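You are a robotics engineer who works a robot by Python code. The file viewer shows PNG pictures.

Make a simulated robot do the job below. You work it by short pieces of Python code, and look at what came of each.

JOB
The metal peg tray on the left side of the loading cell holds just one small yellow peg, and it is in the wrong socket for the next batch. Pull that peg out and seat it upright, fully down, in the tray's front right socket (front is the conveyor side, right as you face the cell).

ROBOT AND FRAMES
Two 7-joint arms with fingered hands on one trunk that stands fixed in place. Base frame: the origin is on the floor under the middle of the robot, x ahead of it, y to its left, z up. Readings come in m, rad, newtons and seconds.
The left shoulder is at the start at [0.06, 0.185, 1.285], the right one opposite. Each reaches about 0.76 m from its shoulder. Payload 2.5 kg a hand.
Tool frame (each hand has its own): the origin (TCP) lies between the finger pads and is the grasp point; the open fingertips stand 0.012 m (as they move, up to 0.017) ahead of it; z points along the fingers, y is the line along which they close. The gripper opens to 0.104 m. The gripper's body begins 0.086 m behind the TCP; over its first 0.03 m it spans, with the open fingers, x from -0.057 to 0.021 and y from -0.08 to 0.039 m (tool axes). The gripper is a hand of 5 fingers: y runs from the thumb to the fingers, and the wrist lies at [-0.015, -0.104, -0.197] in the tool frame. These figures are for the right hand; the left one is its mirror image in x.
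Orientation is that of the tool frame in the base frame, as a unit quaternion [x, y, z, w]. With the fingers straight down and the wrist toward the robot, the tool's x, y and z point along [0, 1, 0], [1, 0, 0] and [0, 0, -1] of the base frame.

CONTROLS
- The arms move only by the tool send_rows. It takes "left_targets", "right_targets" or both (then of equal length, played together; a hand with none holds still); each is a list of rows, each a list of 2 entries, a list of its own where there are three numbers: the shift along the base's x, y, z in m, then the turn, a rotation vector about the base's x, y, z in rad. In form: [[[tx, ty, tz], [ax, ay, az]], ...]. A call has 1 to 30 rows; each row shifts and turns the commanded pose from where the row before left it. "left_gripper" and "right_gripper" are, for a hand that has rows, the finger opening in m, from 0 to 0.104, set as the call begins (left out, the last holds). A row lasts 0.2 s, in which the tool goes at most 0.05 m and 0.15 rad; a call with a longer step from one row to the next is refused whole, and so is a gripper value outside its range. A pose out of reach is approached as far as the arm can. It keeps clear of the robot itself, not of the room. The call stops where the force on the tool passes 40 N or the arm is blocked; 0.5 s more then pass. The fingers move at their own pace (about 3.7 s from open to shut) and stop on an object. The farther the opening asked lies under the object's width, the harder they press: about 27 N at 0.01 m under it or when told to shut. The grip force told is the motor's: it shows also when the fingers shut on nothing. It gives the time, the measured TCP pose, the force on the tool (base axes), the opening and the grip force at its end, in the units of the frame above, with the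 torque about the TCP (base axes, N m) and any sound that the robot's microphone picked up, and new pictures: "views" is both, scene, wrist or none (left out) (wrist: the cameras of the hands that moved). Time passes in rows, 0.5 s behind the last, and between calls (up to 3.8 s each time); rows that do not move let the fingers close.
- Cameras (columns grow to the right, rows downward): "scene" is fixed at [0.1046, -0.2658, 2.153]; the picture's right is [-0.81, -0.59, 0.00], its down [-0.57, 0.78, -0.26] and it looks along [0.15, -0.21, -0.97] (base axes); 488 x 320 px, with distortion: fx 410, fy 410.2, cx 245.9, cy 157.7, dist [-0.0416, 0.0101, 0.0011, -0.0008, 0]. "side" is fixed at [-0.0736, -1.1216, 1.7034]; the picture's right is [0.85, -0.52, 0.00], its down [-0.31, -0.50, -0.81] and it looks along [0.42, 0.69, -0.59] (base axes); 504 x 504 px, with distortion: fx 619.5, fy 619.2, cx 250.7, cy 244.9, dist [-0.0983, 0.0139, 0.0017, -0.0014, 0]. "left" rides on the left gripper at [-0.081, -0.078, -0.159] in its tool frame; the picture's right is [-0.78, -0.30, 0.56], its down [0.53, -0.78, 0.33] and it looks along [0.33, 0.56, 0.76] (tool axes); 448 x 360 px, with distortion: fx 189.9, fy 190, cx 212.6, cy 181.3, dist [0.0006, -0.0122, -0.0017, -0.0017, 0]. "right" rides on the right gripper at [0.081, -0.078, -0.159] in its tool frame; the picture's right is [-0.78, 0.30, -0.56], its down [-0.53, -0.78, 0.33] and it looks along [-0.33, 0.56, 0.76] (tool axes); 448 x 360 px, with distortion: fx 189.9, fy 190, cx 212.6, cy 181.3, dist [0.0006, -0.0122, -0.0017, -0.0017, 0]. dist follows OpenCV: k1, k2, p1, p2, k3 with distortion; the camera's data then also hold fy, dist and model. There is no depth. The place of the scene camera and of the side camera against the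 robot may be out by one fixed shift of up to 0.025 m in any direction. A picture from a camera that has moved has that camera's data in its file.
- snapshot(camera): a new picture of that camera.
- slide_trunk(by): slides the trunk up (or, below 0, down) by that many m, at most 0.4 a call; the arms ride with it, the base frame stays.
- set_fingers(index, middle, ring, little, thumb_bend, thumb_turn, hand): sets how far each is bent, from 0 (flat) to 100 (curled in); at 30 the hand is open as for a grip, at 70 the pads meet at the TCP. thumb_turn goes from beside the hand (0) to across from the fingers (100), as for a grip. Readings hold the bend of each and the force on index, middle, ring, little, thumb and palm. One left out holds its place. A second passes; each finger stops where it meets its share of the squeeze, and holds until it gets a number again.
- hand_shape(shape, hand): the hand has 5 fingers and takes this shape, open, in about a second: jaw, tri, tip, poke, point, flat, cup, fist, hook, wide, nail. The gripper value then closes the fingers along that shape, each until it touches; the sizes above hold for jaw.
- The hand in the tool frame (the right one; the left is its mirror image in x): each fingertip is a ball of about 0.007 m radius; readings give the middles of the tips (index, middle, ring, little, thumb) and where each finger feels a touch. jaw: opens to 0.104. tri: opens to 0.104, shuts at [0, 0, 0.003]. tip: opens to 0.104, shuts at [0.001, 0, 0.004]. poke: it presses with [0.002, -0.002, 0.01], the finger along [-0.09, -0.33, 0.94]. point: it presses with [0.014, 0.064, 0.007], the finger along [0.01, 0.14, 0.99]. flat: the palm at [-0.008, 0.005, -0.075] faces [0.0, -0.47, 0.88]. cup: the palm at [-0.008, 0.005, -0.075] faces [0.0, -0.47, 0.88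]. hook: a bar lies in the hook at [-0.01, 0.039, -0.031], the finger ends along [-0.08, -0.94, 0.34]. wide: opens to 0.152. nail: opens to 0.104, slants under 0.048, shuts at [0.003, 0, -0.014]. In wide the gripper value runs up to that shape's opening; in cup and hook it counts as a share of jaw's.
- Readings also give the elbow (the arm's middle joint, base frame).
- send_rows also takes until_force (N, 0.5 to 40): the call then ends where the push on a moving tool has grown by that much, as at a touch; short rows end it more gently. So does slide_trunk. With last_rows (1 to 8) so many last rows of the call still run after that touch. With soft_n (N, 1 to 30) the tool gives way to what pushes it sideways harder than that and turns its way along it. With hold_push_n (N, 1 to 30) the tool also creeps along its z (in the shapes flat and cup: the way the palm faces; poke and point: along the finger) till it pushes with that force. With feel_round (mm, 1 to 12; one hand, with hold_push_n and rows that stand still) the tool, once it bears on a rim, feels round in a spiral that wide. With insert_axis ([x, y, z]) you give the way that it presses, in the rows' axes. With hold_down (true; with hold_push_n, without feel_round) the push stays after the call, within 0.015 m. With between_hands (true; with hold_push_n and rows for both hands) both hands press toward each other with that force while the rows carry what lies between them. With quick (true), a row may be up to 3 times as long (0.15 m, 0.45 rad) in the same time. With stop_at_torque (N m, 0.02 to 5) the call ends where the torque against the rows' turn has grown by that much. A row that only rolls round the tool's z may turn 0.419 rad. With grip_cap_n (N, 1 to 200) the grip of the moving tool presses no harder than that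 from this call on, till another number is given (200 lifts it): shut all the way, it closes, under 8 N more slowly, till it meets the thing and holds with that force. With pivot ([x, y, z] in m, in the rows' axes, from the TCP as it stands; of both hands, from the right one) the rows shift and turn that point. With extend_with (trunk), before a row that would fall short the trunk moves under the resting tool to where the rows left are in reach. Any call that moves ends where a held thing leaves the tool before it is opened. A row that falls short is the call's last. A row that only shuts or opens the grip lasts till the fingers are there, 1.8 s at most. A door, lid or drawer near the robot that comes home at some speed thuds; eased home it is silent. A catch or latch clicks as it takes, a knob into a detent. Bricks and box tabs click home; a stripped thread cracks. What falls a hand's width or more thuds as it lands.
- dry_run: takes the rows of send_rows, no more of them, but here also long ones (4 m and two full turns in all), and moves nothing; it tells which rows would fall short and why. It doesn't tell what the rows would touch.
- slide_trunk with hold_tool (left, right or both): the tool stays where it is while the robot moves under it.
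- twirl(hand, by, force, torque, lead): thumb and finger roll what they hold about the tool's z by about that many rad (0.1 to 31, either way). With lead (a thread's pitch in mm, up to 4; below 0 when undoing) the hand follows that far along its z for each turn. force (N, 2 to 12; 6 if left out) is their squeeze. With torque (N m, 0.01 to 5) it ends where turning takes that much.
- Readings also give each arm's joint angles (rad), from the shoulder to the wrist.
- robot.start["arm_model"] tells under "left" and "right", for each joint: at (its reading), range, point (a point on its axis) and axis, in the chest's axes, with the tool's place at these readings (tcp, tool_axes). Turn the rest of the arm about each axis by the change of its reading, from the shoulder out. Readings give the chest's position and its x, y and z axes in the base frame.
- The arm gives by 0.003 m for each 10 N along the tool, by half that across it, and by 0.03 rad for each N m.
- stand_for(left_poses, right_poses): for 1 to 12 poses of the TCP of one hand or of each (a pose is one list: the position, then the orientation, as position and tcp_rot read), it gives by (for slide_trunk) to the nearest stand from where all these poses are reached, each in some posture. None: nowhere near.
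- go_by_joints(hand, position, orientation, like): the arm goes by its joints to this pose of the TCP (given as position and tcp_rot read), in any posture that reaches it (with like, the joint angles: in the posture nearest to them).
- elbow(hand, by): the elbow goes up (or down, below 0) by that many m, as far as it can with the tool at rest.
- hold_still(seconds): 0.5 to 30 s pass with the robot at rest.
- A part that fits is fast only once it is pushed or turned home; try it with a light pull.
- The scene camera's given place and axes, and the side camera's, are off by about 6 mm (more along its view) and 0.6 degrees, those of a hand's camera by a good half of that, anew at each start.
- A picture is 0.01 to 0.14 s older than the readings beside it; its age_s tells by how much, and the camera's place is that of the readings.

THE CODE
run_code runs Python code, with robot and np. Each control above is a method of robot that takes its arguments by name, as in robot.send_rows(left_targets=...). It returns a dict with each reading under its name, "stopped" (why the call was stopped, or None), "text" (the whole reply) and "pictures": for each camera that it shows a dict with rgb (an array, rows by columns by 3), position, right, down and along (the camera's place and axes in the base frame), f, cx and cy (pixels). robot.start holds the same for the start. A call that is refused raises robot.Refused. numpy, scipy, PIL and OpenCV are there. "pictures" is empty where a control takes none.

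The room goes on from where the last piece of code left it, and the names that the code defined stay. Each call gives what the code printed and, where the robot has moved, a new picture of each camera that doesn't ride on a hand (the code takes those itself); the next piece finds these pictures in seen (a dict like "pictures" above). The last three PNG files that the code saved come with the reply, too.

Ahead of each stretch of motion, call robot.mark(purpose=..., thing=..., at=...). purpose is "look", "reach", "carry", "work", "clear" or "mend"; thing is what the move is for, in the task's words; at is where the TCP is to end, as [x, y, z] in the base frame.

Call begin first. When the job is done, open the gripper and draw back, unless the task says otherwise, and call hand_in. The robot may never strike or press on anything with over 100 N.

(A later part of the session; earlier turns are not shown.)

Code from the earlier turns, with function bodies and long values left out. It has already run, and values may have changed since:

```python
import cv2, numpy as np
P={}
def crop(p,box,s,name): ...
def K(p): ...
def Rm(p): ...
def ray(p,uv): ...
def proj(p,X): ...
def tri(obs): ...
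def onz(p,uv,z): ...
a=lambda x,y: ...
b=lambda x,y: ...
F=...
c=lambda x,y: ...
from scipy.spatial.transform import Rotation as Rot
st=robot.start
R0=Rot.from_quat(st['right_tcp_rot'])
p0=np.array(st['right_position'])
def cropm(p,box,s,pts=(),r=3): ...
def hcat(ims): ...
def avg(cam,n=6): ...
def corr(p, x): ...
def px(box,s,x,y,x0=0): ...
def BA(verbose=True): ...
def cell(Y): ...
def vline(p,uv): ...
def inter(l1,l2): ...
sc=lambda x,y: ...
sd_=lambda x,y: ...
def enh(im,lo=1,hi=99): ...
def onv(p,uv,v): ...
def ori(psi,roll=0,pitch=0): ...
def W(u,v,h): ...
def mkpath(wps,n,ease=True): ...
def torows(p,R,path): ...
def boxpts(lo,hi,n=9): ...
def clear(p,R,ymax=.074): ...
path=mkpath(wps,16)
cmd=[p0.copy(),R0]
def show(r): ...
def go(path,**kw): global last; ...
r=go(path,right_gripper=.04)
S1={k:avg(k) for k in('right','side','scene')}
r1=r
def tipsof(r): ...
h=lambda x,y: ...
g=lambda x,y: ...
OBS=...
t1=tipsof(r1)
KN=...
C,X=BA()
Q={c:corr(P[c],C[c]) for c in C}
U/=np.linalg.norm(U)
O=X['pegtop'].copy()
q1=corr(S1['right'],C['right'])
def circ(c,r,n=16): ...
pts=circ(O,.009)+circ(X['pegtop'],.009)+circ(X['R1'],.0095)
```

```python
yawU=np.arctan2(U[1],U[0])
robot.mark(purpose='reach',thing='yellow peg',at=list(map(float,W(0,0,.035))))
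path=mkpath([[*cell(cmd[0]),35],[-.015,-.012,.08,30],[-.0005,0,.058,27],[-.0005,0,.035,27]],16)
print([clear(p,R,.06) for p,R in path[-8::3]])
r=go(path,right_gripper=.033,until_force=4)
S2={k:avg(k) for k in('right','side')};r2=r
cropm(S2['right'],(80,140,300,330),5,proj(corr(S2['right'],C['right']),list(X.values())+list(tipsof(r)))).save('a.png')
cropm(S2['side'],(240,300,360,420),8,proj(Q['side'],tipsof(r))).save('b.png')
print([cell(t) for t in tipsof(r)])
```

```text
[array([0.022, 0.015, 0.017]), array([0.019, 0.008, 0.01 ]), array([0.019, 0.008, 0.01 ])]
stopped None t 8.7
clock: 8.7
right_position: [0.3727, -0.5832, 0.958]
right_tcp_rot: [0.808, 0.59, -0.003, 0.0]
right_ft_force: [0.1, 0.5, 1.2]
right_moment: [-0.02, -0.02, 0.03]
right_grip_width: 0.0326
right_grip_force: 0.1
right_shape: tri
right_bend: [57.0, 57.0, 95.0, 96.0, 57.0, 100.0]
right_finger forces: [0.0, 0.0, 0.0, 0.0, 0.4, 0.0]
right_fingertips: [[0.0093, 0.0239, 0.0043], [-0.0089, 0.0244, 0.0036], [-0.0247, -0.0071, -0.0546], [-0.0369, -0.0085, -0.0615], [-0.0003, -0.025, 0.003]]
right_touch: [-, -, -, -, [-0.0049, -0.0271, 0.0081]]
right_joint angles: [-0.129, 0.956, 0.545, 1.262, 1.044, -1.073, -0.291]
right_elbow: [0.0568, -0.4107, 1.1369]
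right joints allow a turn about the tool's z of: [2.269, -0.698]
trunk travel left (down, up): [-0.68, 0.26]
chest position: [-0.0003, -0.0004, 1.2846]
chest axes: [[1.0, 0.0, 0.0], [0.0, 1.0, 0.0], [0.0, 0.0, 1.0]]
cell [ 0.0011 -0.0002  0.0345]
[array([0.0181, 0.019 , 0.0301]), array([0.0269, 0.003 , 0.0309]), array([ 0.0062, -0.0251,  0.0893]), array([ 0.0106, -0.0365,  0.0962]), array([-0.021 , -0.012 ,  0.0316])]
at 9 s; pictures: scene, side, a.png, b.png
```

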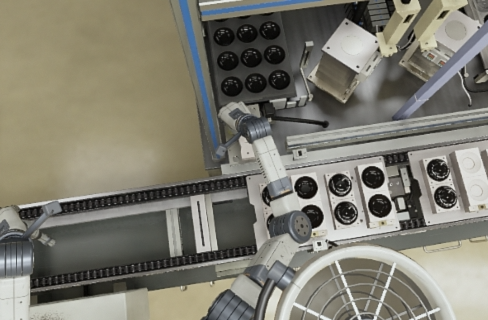

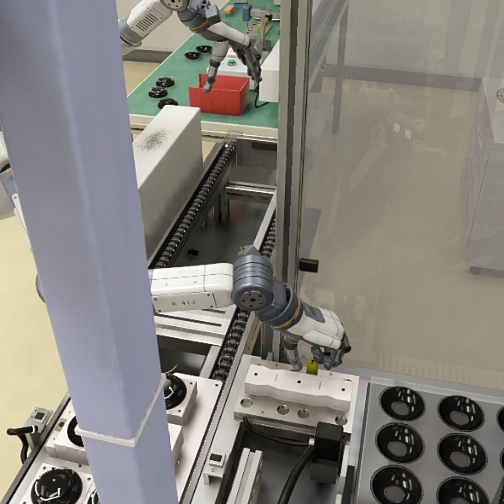

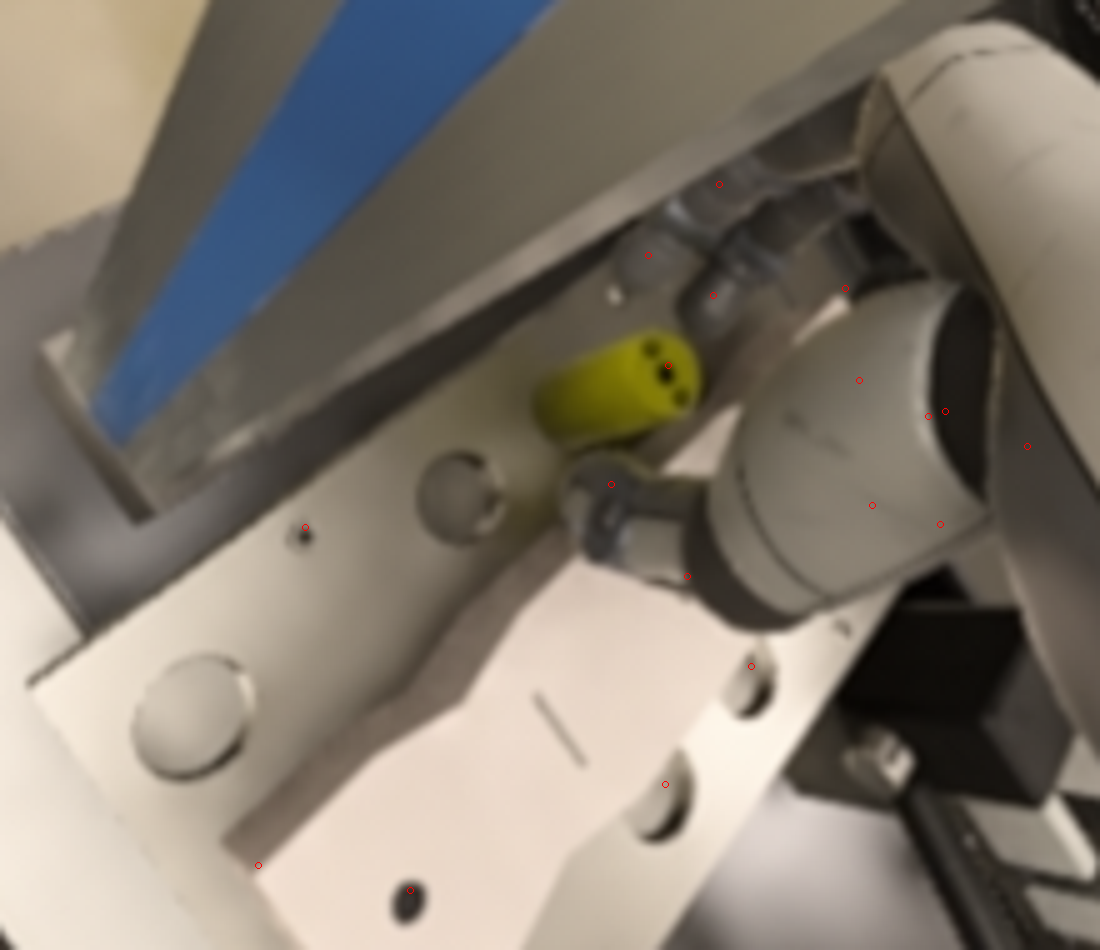

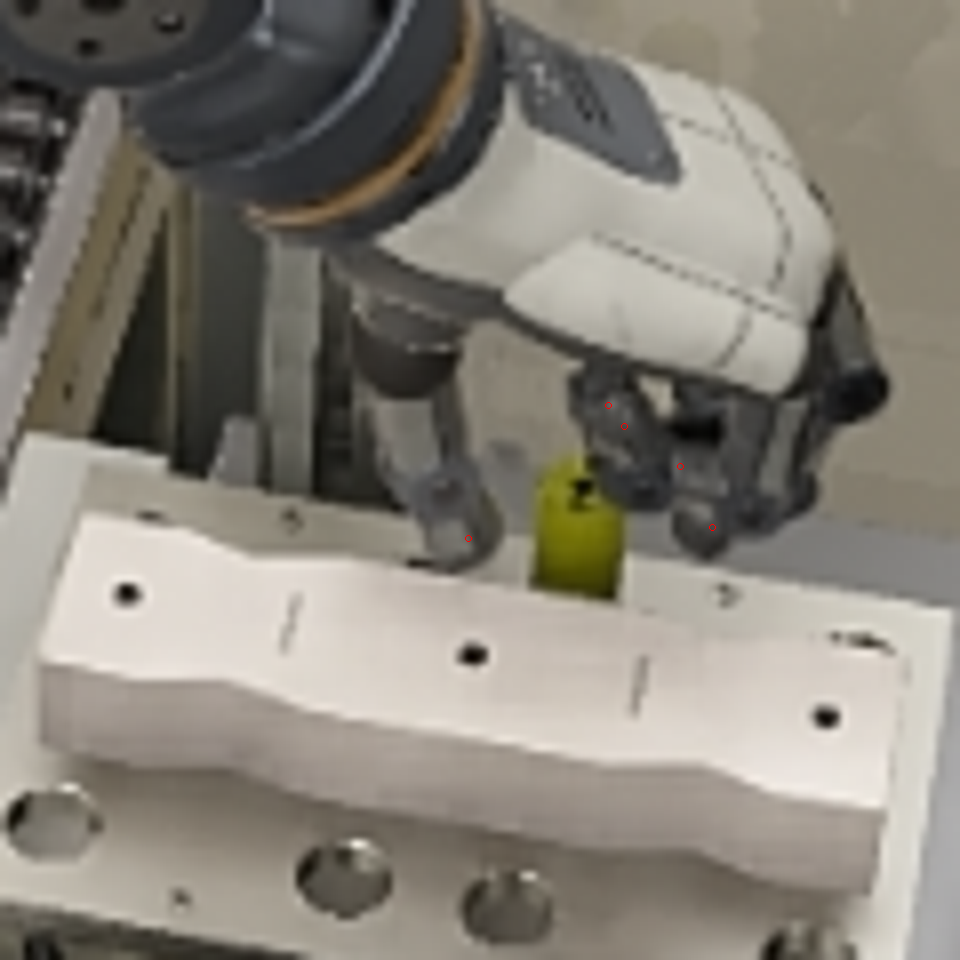

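```python
def pose(r):return np.array(r['right_position']),Rot.from_quat(r['right_tcp_rot'])
def intool(r,Y):p,R=pose(r);return R.inv().apply(Y-p)
q2=corr(S2['right'],C['right']);k2=lambda x,y:px((80,140),5,x,y)
pt=onz(q2,k2(666,374),X['pegtop'][2]);print(cell(pt),intool(r2,pt))
print(cell(onz(q2,k2(408,902),X['ribF'][2])),cell(onz(q2,k2(193,716),O[2])),cell(onz(q2,k2(461,497),O[2])))
print(tri([(q2,k2(666,374)),(Q['side'],F['pegtop'][1])]), X['pegtop'])
print(cell(cmd[0]),(pose(r2)[1]*cmd[1].inv()).as_rotvec())
print(intool(r2,S2['right']['position']),intool(r1,S1['right']['position']),intool(st,P['right']['position']))
```

```text
[-0.0018 -0.001   0.0396] [ 0.0006 -0.0029 -0.0051]
[-0.0867 -0.039   0.0267] [-0.093  -0.0004  0.    ] [-0.0343 -0.001   0.    ]
(array([ 0.3712, -0.5824,  0.9628]), [array([ 0.4, -0.9]), array([-0.5,  0.3])]) [ 0.3721 -0.5823  0.9631]
[-0.0005 -0.      0.035 ] [-0.0035  0.0049  0.0054]
[ 0.0818 -0.0811 -0.1589] [ 0.0817 -0.0782 -0.1586] [ 0.0811 -0.0788 -0.1585]
at 9 s; pictures: none, as the robot has not moved
```

```python
s=robot.snapshot(camera='right');print(s.keys());print(s['text'])
print({k:v for k,v in s['pictures']['right'].items() if k!='rgb'})
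for r_,p_ in[(st,P['right']),(r1,S1['right']),(r2,S2['right'])]:print(pose(r_)[1].inv().apply(Rm(p_)),r_['right_tcp_rot'])
```

```text
dict_keys(['stopped', 'text', 'taken', 'pictures'])
taken
{'position': array([ 0.3211, -0.48  ,  1.1168]), 'right': array([ 0.0497, -0.8279,  0.5587]), 'down': array([-0.9048, -0.2743, -0.3259]), 'along': array([ 0.423 , -0.4894, -0.7626]), 'f': 189.9, 'cx': 212.6, 'cy': 181.3, 'fy': 190.0, 'dist': array([ 0.0006, -0.0122, -0.0017, -0.0017,  0.    ]), 'model': 'radial', 'age_s': 0.032}
[[-0.7739  0.2946 -0.5605]
 [-0.5362 -0.7758  0.3325]
 [-0.3368  0.558   0.7585]] [0.707, 0.707, 0.001, -0.001]
[[-0.7769  0.2947 -0.5565]
 [-0.5337 -0.7772  0.3335]
 [-0.3341  0.5561  0.761 ]] [0.767, 0.641, -0.001, 0.001]
[[-0.7762  0.2974 -0.556 ]
 [-0.5352 -0.7772  0.3312]
 [-0.3337  0.5546  0.7623]] [0.808, 0.59, -0.003, 0.0]
at 9 s; pictures: none, as the robot has not moved
```

```python
Rc=np.mean([pose(r_)[1].inv().apply(Rm(p_)) for r_,p_ in[(st,P['right']),(r1,S1['right']),(r2,S2['right'])]],0)
uu,_,vv=np.linalg.svd(Rc);Rc=uu@vv
TC=dict(S2['right']);TC['position']=np.array([.0812,-.0783,-.1588]);TC['right'],TC['down'],TC['along']=Rc;TC=corr(TC,C['right'])
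print('peg in tool',onz(TC,k2(666,374),-.005))
robot.mark(purpose='reach',thing='yellow peg',at=list(map(float,cmd[0])))
r=go([(cmd[0].copy(),cmd[1])],right_gripper=0,grip_cap_n=16)
S3={k:avg(k) for k in('right','side')};r3=r
cropm(S3['right'],(150,160,270,270),8,proj(TC,r['right_fingertips'])).save('a.png')
cropm(S3['side'],(270,330,350,400),10).save('b.png')
```

```text
peg in tool [-0.0004  0.0003 -0.005 ]
stopped None t 10.4
clock: 10.4
right_position: [0.3729, -0.5832, 0.9577]
right_tcp_rot: [0.808, 0.589, -0.002, -0.001]
right_ft_force: [0.3, -0.5, -0.5]
right_mean force: [0.39, 0.25, 0.3]
right_moment: [-0.03, 0.0, -0.01]
right_grip_width: 0.0098
right_grip_force: 11.3
right_shape: tri
right_bend: [67.0, 67.0, 98.0, 99.0, 64.0, 100.0]
right_finger forces: [5.8, 5.5, 0.0, 0.0, 10.1, 0.0]
right_fingertips: [[0.0091, 0.009, 0.0039], [-0.0086, 0.0106, 0.0039], [-0.0248, -0.0064, -0.0599], [-0.0357, -0.0081, -0.0655], [-0.0001, -0.015, 0.0028]]
right_touch: [[0.0061, 0.0061, 0.005], [-0.0062, 0.0059, 0.0048], -, -, [-0.0009, -0.0106, 0.002]]
right_joint angles: [-0.129, 0.956, 0.545, 1.262, 1.044, -1.072, -0.293]
right_elbow: [0.0582, -0.4122, 1.1366]
right joints allow a turn about the tool's z of: [2.269, -0.698]
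trunk travel left (down, up): [-0.68, 0.26]
chest position: [-0.0003, -0.0004, 1.2846]
chest axes: [[1.0, 0.0, 0.0], [0.0, 1.0, 0.0], [0.0, 0.0, 1.0]]
cell [ 0.0013 -0.0001  0.0342]
at 10 s; pictures: scene, side, a.png, b.png
```

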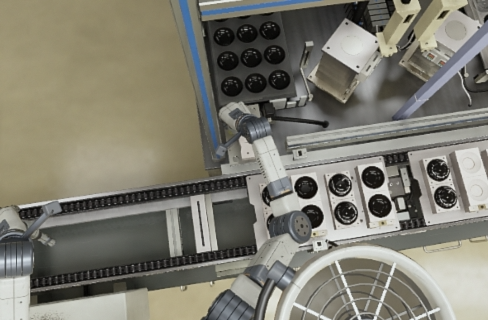

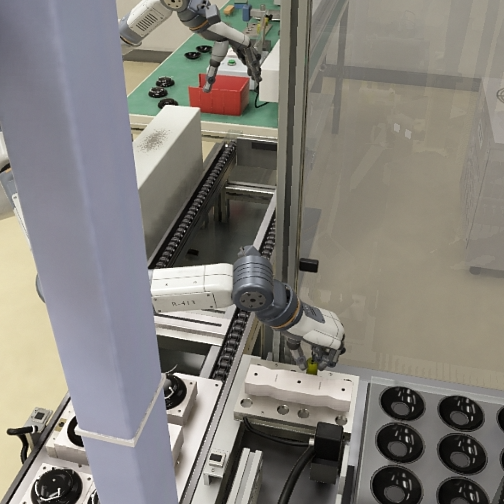

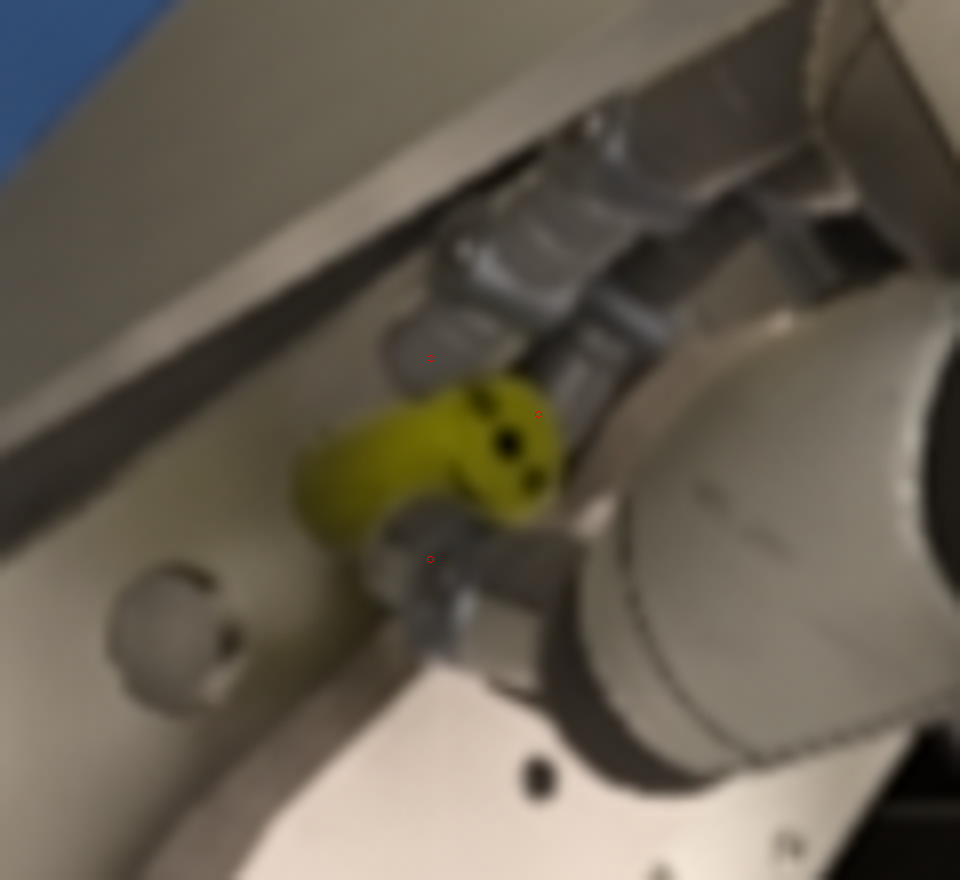

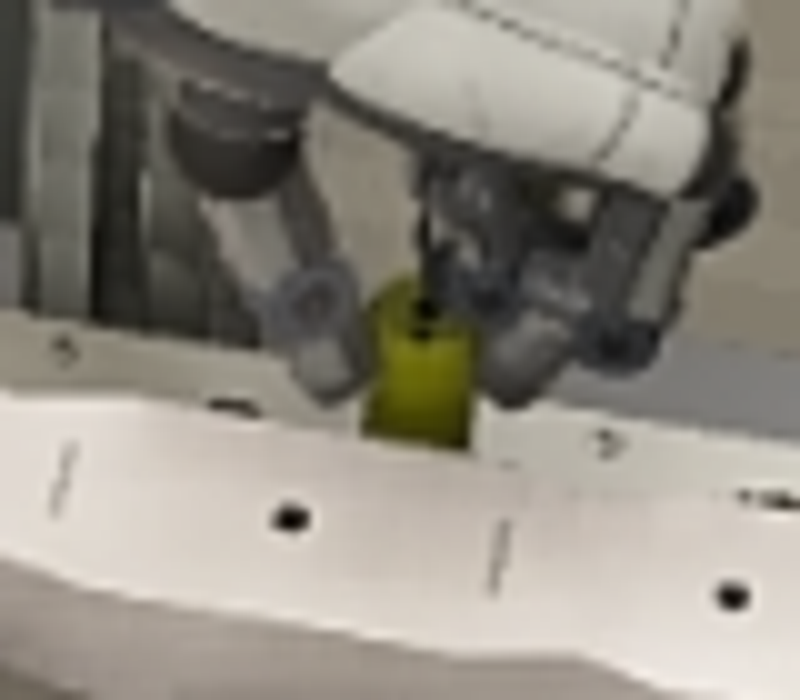

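```python
pg=cmd[0].copy();Rg=cmd[1]
robot.mark(purpose='work',thing='yellow peg',at=list(map(float,pg+[0,0,.06])))
r=go([(pg+[0,0,z],Rg) for z in [.002,.005,.009,.013,.017,.021,.025,.03,.035,.04,.045,.05,.055,.06]],until_force=15)
S4={k:avg(k) for k in('right','side')};r4=r
cropm(S4['right'],(150,160,270,270),8,proj(TC,r['right_fingertips'])).save('a.png')
cropm(S4['side'],(260,300,360,400),9).save('b.png')
```

```text
stopped None t 13.7
clock: 13.7
right_position: [0.371, -0.5831, 1.0178]
right_tcp_rot: [0.808, 0.589, -0.002, -0.001]
right_ft_force: [-0.6, -1.1, -0.1]
right_moment: [-0.01, 0.0, 0.0]
right_grip_width: 0.0099
right_grip_force: 10.7
right_shape: tri
right_bend: [67.0, 67.0, 100.0, 100.0, 64.0, 100.0]
right_finger forces: [5.6, 4.8, 0.1, 0.1, 10.3, 0.0]
right_fingertips: [[0.009, 0.0095, 0.0053], [-0.0094, 0.0119, 0.0044], [-0.0248, -0.0044, -0.0649], [-0.0373, -0.0051, -0.0705], [0.0005, -0.0151, 0.0011]]
right_touch: [[0.0059, 0.0056, 0.0038], [-0.0057, 0.0066, 0.0043], -, -, [-0.0002, -0.0105, 0.0021]]
right_joint angles: [-0.154, 1.04, 0.637, 1.353, 1.068, -1.211, -0.22]
right_elbow: [0.0562, -0.4231, 1.1584]
right joints allow a turn about the tool's z of: [2.269, -0.873]
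trunk travel left (down, up): [-0.68, 0.26]
chest position: [-0.0003, -0.0004, 1.2846]
chest axes: [[1.0, 0.0, 0.0], [0.0, 1.0, 0.0], [0.0, 0.0, 1.0]]
cell [-0.0002 -0.0013  0.0943]
at 14 s; pictures: scene, side, a.png, b.png
```

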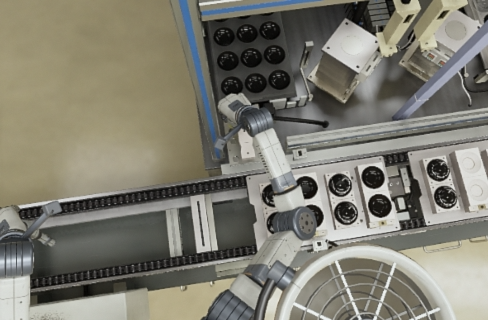

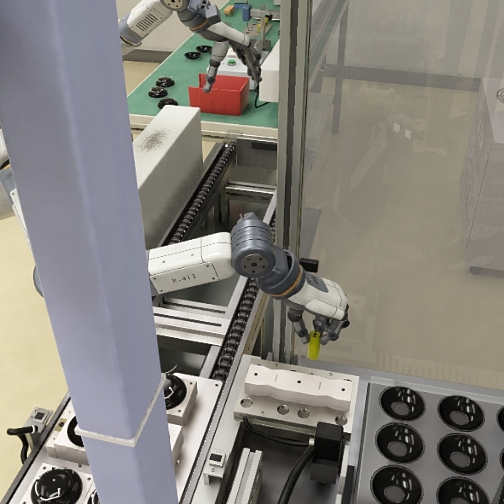

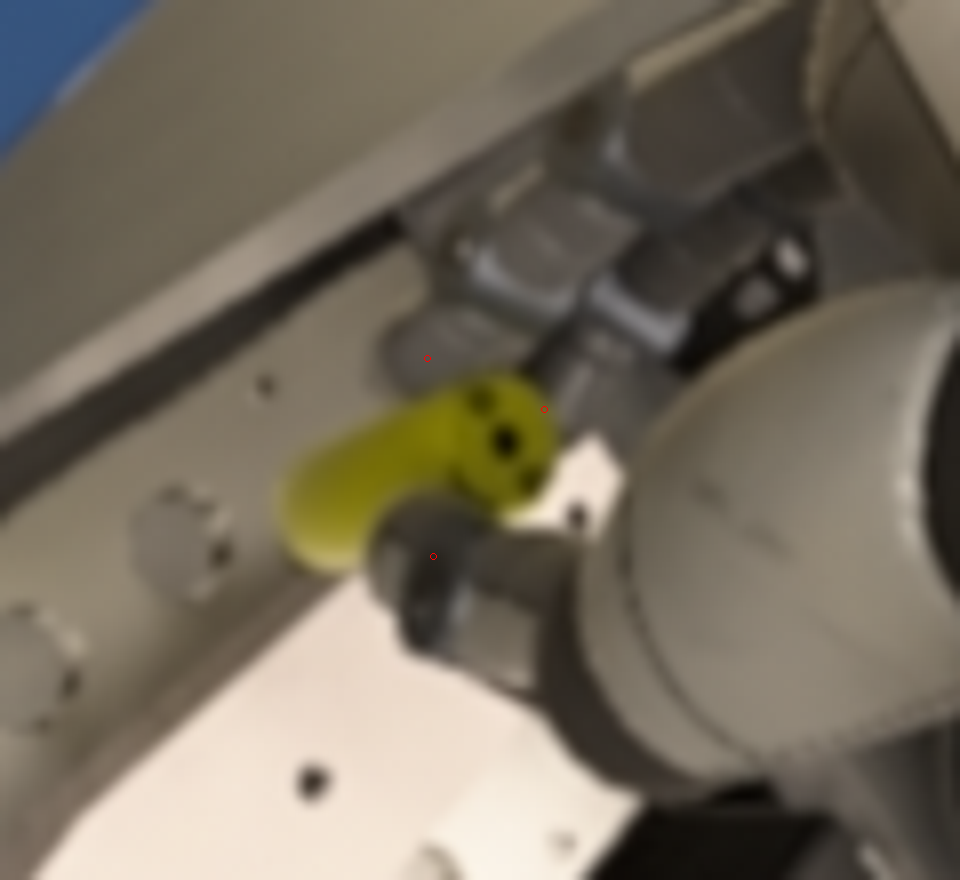

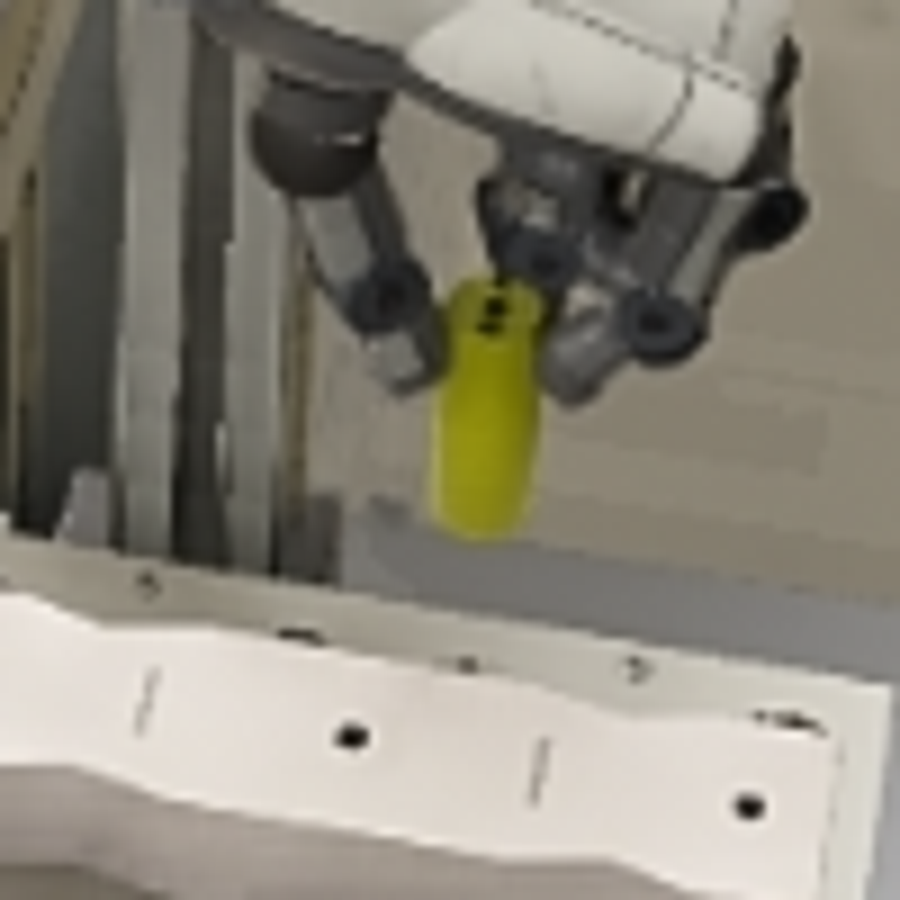

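```python
def camat(p,R):
    q=dict(TC);q['position']=p+R.apply(TC['position']);q['right'],q['down'],q['along']=R.apply(Rm(TC));return q
p4,R4=pose(r4);q4=camat(p4,R4)
top,e=tri([(q4,px((150,160),8,506,441)),(Q['side'],px((260,300),9,497,307))]);print(cell(top),intool(r4,top),e)
pts=circ(top,.0093)+circ(top-[0,0,.05],.0093)
cropm(S4['right'],(175,195,230,240),16,proj(q4,pts),2).save('a.png')
cropm(S4['side'],(298,322,332,366),20,proj(Q['side'],pts),2).save('b.png')
```

```text
[-0.     -0.0013  0.1004] [-0.      0.0001 -0.006 ] [array([ 0.2, -0.5]), array([-0.3,  0.2])]
at 14 s; pictures: a.png, b.png
```

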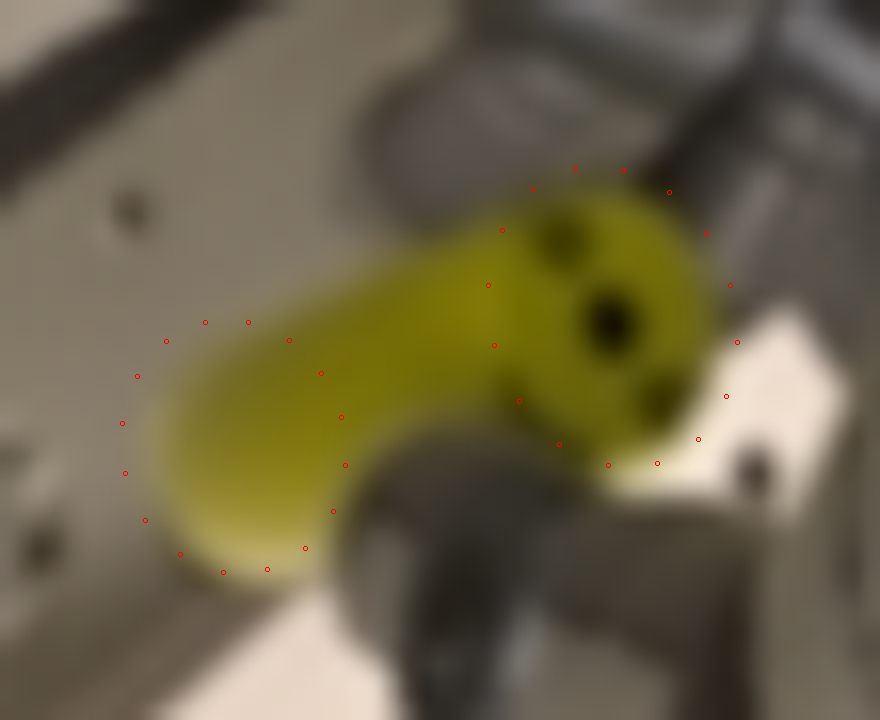

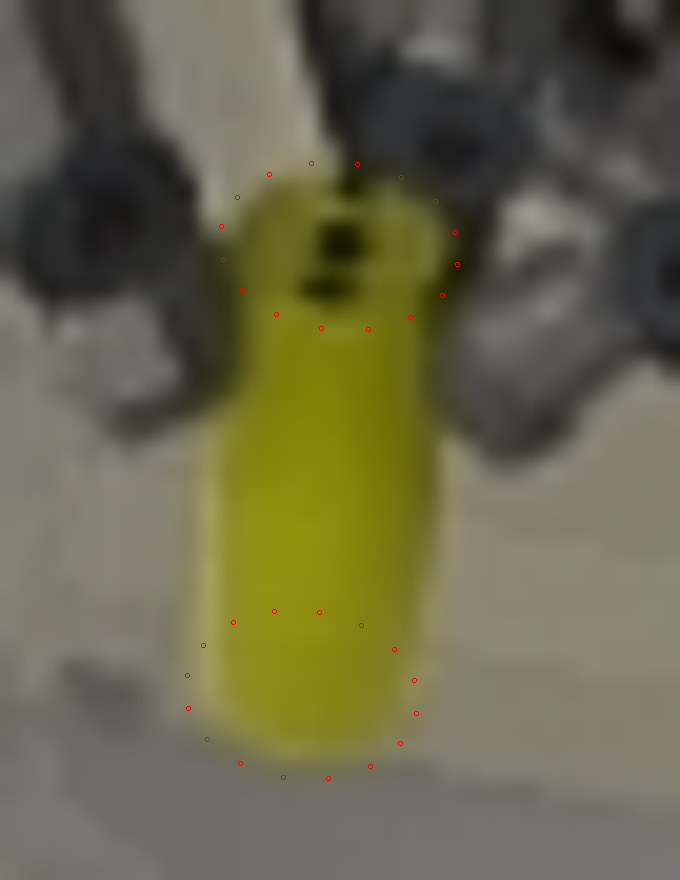

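```python
T=np.array([-.0918,-.0762])
path=mkpath([[*cell(cmd[0]),27],[-.045,-.04,.096,14],[-.082,-.072,.09,2],[*T,.072,0],[*T,.051,0]],14)
for p,R in path:print(cell(p),clear(p,R,.06))
d=robot.dry_run(right_targets=torows(cmd[0],cmd[1],path+[(W(*T,.03),ori(0))]))['text'];print(d)
if d.startswith('every row'):
    robot.mark(purpose='carry',thing='yellow peg',at=list(map(float,W(*T,.034))))
    r=go(path)
    S5={k:avg(k) for k in('right','side')};r5=r
    q5=camat(*pose(r5))
    cropm(S5['right'],(140,130,280,270),7,proj(q5,circ(X['R1'],.0098)+list(X.values())),2).save('a.png')
    cropm(S5['side'],(215,355,295,425),12,proj(Q['side'],circ(X['R1'],.0098)),2).save('b.png')
```

```text
[-0.0053 -0.0044  0.0953] [0.021 0.012 0.014]
[-0.0116 -0.0101  0.0956] [0.024 0.018 0.02 ]
[-0.0191 -0.0169  0.0958] [0.027 0.025 0.027]
[-0.0276 -0.0246  0.0959] [0.032 0.033 0.035]
[-0.0369 -0.0328  0.096 ] [0.038 0.041 0.044]
[-0.0467 -0.0415  0.096 ] [0.045 0.049 0.052]
[-0.0574 -0.0515  0.0954] [0.054 0.056 0.062]
[-0.0682 -0.0615  0.0939] [0.065 0.062 0.07 ]
[-0.0777 -0.0693  0.0916] [0.075 0.067 0.078]
[-0.0853 -0.0735  0.0873] [0.081 0.072 0.084]
[-0.0912 -0.076   0.0761] [0.084 0.075 0.089]
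[-0.0918 -0.0762  0.0663] [0.084 0.076 0.089]
[-0.0918 -0.0762  0.0578] [0.084 0.076 0.089]
[-0.0918 -0.0762  0.051 ] [0.084 0.076 0.089]
every row is in reach
right fingertips at the last pose, as now bent (base frame): [[0.266, -0.572, 0.947], [0.255, -0.586, 0.948], [0.233, -0.586, 1.017], [0.224, -0.594, 1.022], [0.243, -0.561, 0.95]]
stopped None t 16.8
clock: 16.8
right_position: [0.2529, -0.5711, 0.9734]
right_tcp_rot: [0.925, 0.381, -0.001, 0.001]
right_ft_force: [0.2, -0.4, -0.9]
right_moment: [0.02, 0.0, 0.0]
right_grip_width: 0.01
right_grip_force: 11.5
right_shape: tri
right_bend: [67.0, 67.0, 100.0, 100.0, 64.0, 100.0]
right_finger forces: [5.4, 5.4, 0.0, 0.0, 10.6, 0.0]
right_fingertips: [[0.009, 0.0095, 0.0053], [-0.0094, 0.0119, 0.0044], [-0.0248, -0.0044, -0.0649], [-0.0373, -0.0051, -0.0705], [0.0005, -0.0151, 0.0011]]
right_touch: [[0.0062, 0.0058, 0.0033], [-0.0052, 0.0065, 0.0044], -, -, [-0.0004, -0.009, 0.0018]]
right_joint angles: [-0.497, 0.625, 1.002, 1.81, 0.682, -1.281, 0.192]
right_elbow: [-0.0306, -0.3584, 1.0965]
right joints allow a turn about the tool's z of: [2.793, -1.745]
trunk travel left (down, up): [-0.68, 0.26]
chest position: [-0.0003, -0.0004, 1.2849]
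chest axes: [[1.0, 0.0, 0.0], [0.0, 1.0, 0.0], [0.0, 0.0, 1.0]]
cell [-0.0921 -0.0764  0.0499]
at 17 s; pictures: scene, side, a.png, b.png
```

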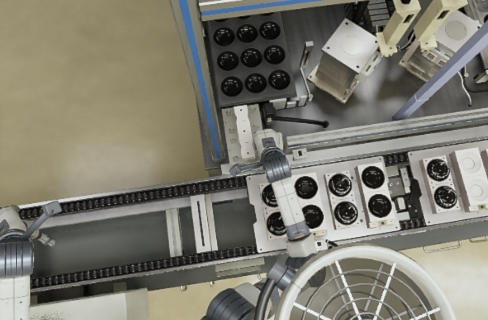

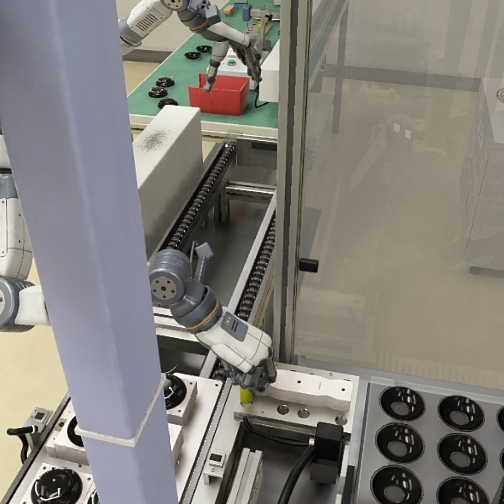

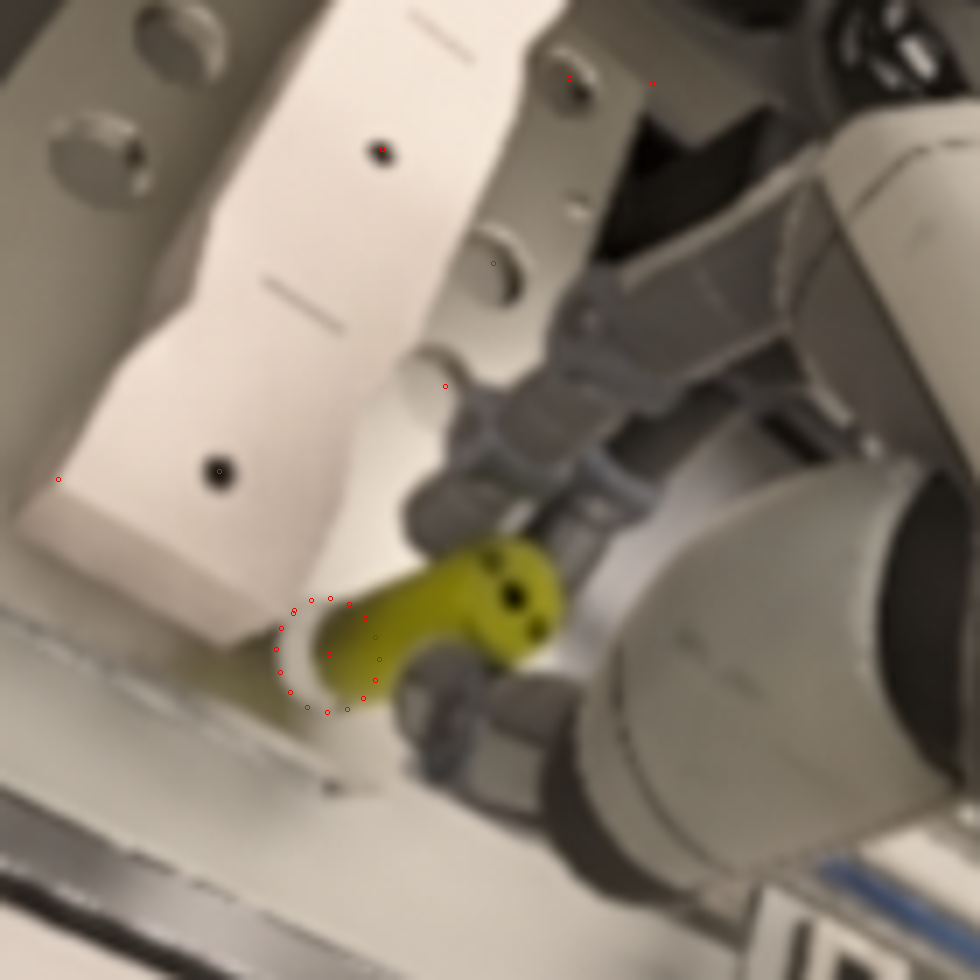

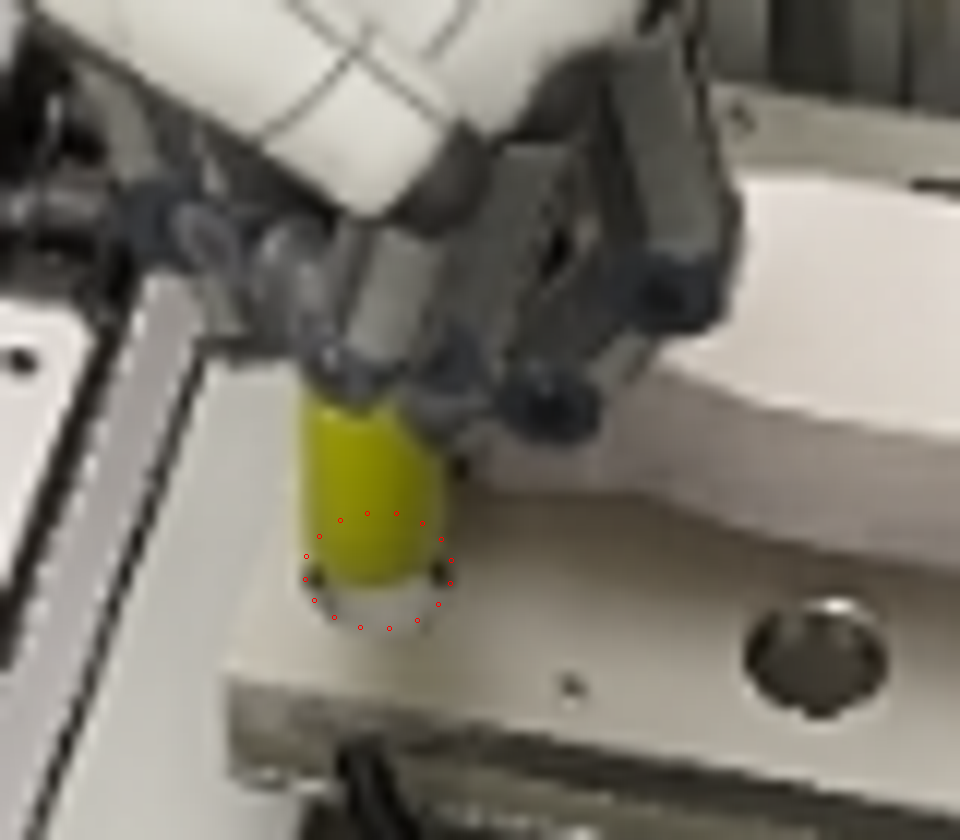

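```python
k5=lambda x,y:px((140,130),7,x,y)
dv=onz(q5,k5(219,473),X['ribF'][2])-X['ribF'];print('cam offset',dv, onz(q5,k5(381,153),X['ribM'][2])-X['ribM'])
q5b=dict(q5);q5b['position']=q5['position']-dv
print('top',cell(onz(q5b,k5(513,595),O[2]+.0558)))
pts=circ(X['R1'],.0098)+circ(X['R1']+[0,0,.0075],.009)+circ(X['R1']+[0,0,.055],.009)
cropm(S5['right'],(172,198,228,240),16,proj(q5b,pts),2).save('a.png')
pts=circ(X['R1'],.0098)+circ(X['R1']+[0,0,.0075],.009)+circ(X['R1']+[0,0,.03],.009)
cropm(S5['side'],(232,380,262,414),24,proj(Q['side'],pts),2).save('b.png')
```

```text
cam offset [-0.0003  0.0002  0.    ] [-0.0007  0.0006  0.    ]
top [-0.092  -0.0764  0.0558]
at 17 s; pictures: a.png, b.png
```

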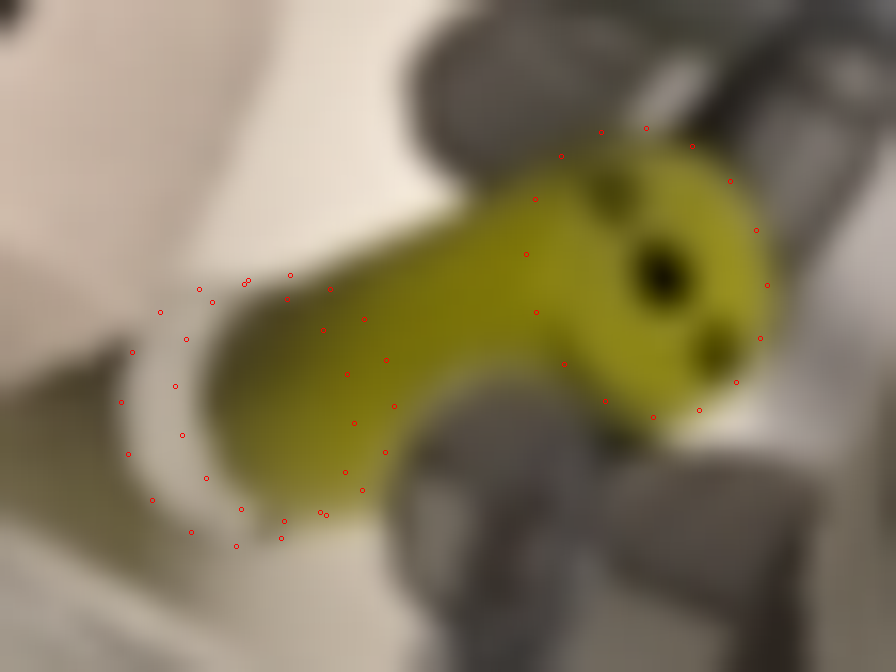

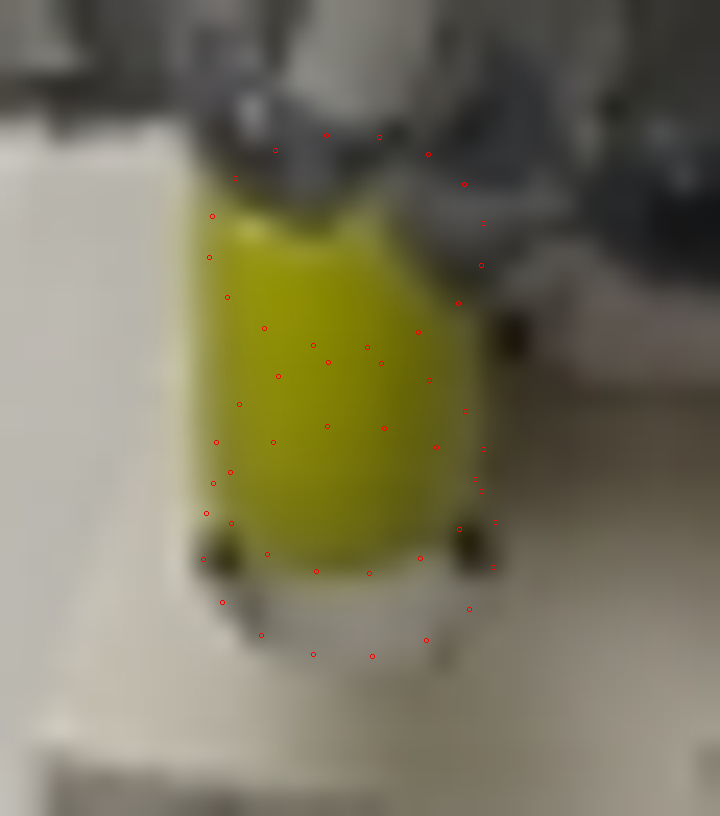

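```python
T2=T+[.0004,.0006]
robot.mark(purpose='carry',thing='yellow peg',at=list(map(float,W(*T2,.034))))
r=go([(W(*T2,z),ori(0)) for z in [.048,.0455,.043,.041,.039,.037,.0355,.034,.033,.032,.031]],until_force=5)
S6={k:avg(k) for k in('right','side')};r6=r
q6=camat(*pose(r6))
cropm(S6['right'],(150,160,270,270),8,proj(q6,circ(X['R1'],.0098)+[X['ribF'],X['R1']+[0,0,.0396]]),2).save('a.png')
cropm(S6['side'],(215,355,295,425),12,proj(Q['side'],circ(X['R1'],.0098)),2).save('b.png')
```

```text
stopped stopped in row 11 (right hand): the force on the tool changed by as much as was asked; the commanded pose now lies on the row's line, as far along as the tool got t 19.6
clock: 19.6
right_position: [0.2546, -0.5717, 0.9571]
right_tcp_rot: [0.925, 0.381, -0.001, 0.0]
right_ft_force: [-0.3, 0.3, 1.4]
right_moment: [0.03, 0.0, 0.02]
right_grip_width: 0.0094
right_grip_force: 16.4
right_shape: tri
right_bend: [68.0, 68.0, 100.0, 100.0, 64.0, 100.0]
right_finger forces: [7.0, 6.3, 0.0, 0.0, 14.6, 0.0]
right_fingertips: [[0.0089, 0.0084, 0.0037], [-0.0103, 0.012, 0.003], [-0.0248, -0.0044, -0.0649], [-0.0373, -0.0051, -0.0705], [0.0, -0.0142, 0.0024]]
right_touch: [[0.006, 0.0063, 0.0035], [-0.0067, 0.008, 0.0028], -, -, [-0.001, -0.0096, 0.0018]]
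right_joint angles: [-0.487, 0.604, 0.967, 1.777, 0.661, -1.232, 0.183]
right_elbow: [-0.0326, -0.3521, 1.0882]
right joints allow a turn about the tool's z of: [2.793, -1.745]
trunk travel left (down, up): [-0.68, 0.26]
chest position: [-0.0004, -0.0003, 1.2848]
chest axes: [[1.0, 0.0, 0.0001], [0.0, 1.0, -0.0001], [-0.0001, 0.0001, 1.0]]
stopped in row 11 (right hand): the force on the tool changed by as much as was asked; the commanded pose now lies on the row's line, as far along as the tool got
cell [-0.0905 -0.0757  0.0336]
at 20 s; pictures: scene, side, a.png, b.png
```

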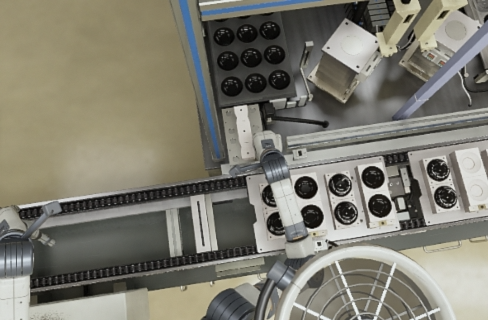

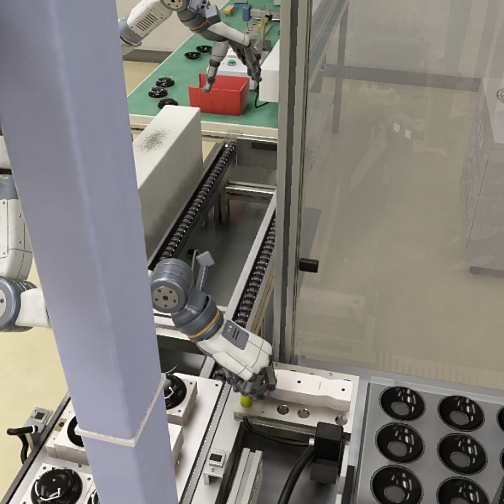

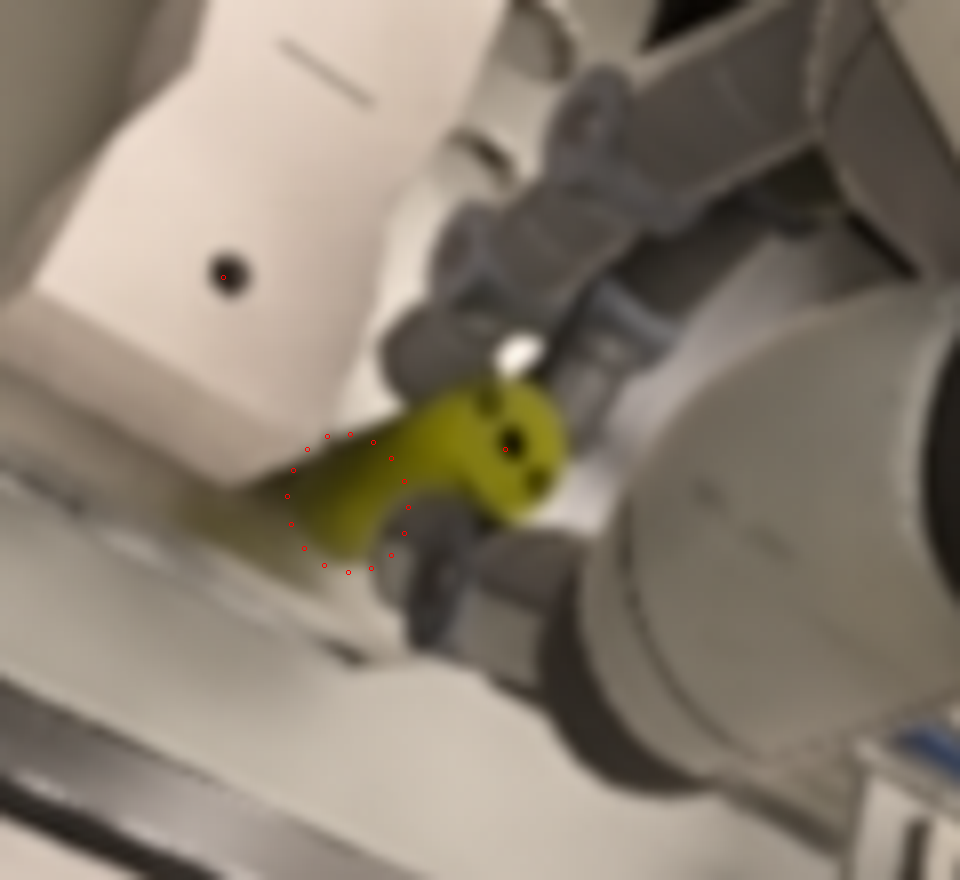

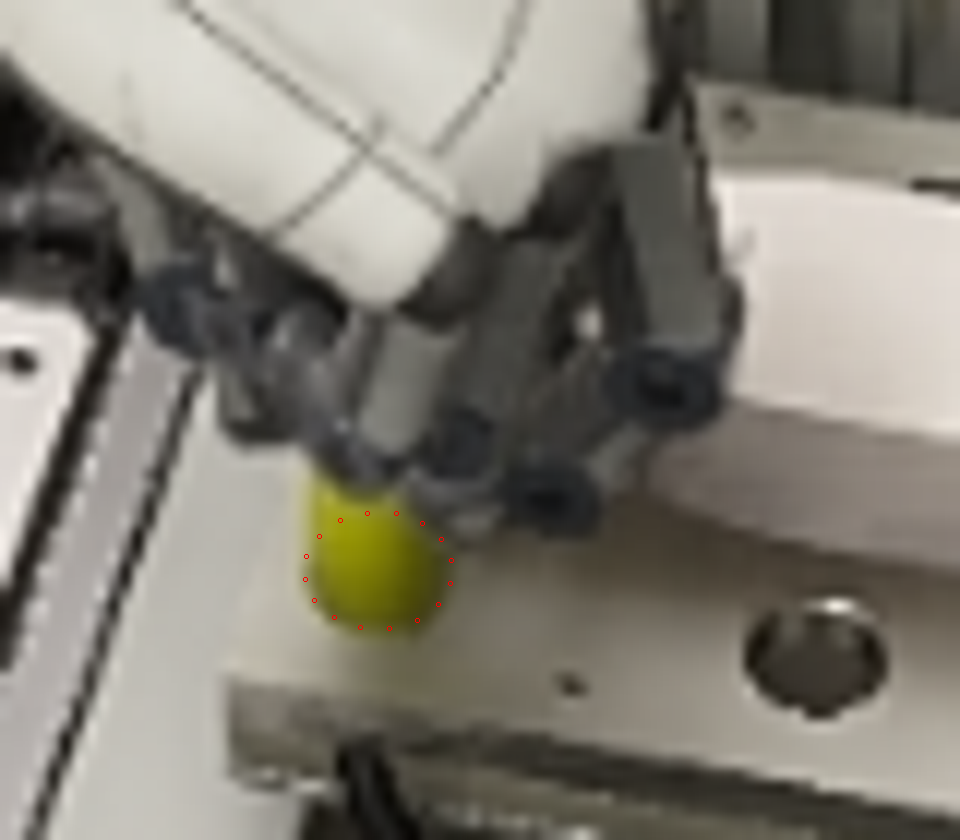

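```python
c6=cell(cmd[0])
robot.mark(purpose='clear',thing='yellow peg',at=list(map(float,W(-.135,-.076,.15))))
r=go([(cmd[0].copy(),cmd[1])],right_gripper=.031)
if r['right_grip_width']>.026 and max(r['right_finger forces'])<1.5:
    r=go(mkpath([[*c6,0],[c6[0],c6[1],.07,0],[-.105,-.076,.115,3],[-.135,-.076,.15,8]],9))
S7={k:avg(k) for k in('right','side','scene')};r7=r
q7=camat(*pose(r7))
pts=circ(X['R1'],.0098)+[X['ribF'],X['ribM'],X['ribB'],X['R1']+[0,0,.0396]]
cropm(S7['right'],(110,130,240,260),8,proj(q7,pts),2).save('a.png')
cropm(S7['side'],(220,345,370,440),8,proj(Q['side'],pts),2).save('b.png')
```

```text
stopped None t 20.9
clock: 20.9
right_position: [0.2539, -0.5717, 0.9556]
right_tcp_rot: [0.925, 0.381, -0.001, 0.0]
right_ft_force: [-0.3, 0.9, 0.5]
right_mean force: [0.01, 0.44, 0.27]
right_moment: [0.01, 0.01, -0.03]
right_grip_width: 0.0302
right_grip_force: 0.1
right_shape: tri
right_bend: [58.0, 58.0, 96.0, 98.0, 59.0, 100.0]
right_finger forces: [0.1, 0.0, 0.0, 0.1, 0.0, 0.1]
right_fingertips: [[0.0086, 0.023, 0.0038], [-0.0092, 0.022, 0.0038], [-0.0249, -0.0063, -0.0575], [-0.0371, -0.0068, -0.0647], [-0.0002, -0.0237, 0.0027]]
right_joint angles: [-0.487, 0.602, 0.965, 1.777, 0.66, -1.23, 0.183]
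right_elbow: [-0.0326, -0.3521, 1.0882]
right joints allow a turn about the tool's z of: [2.793, -1.745]
trunk travel left (down, up): [-0.68, 0.26]
chest position: [-0.0003, -0.0004, 1.2849]
chest axes: [[1.0, 0.0, 0.0], [0.0, 1.0, 0.0], [0.0, 0.0, 1.0]]
cell [-0.091  -0.0761  0.0321]
stopped None t 23.2
clock: 23.2
right_position: [0.2215, -0.5394, 1.0735]
right_tcp_rot: [0.894, 0.448, 0.0, 0.001]
right_ft_force: [-0.6, 0.3, -0.1]
right_moment: [-0.04, 0.01, -0.02]
right_grip_width: 0.0301
right_grip_force: 0.0
right_shape: tri
right_bend: [58.0, 58.0, 95.0, 96.0, 59.0, 100.0]
right_finger forces: [0.1, 0.1, 0.0, 0.1, 0.0, 0.0]
right_fingertips: [[0.0086, 0.023, 0.0038], [-0.0092, 0.022, 0.0038], [-0.0254, -0.0068, -0.0558], [-0.0366, -0.0096, -0.0611], [-0.0002, -0.0237, 0.0027]]
right_joint angles: [-0.579, 0.677, 1.312, 2.044, 0.935, -1.6, 0.096]
right_elbow: [-0.0462, -0.3684, 1.1127]
right joints allow a turn about the tool's z of: [1.396, -2.269]
trunk travel left (down, up): [-0.68, 0.26]
chest position: [-0.0003, -0.0004, 1.2848]
chest axes: [[1.0, 0.0, 0.0], [0.0, 1.0, 0.0], [0.0, 0.0, 1.0]]
cell [-0.1367 -0.0762  0.15  ]
at 23 s; pictures: scene, side, a.png, b.png
```

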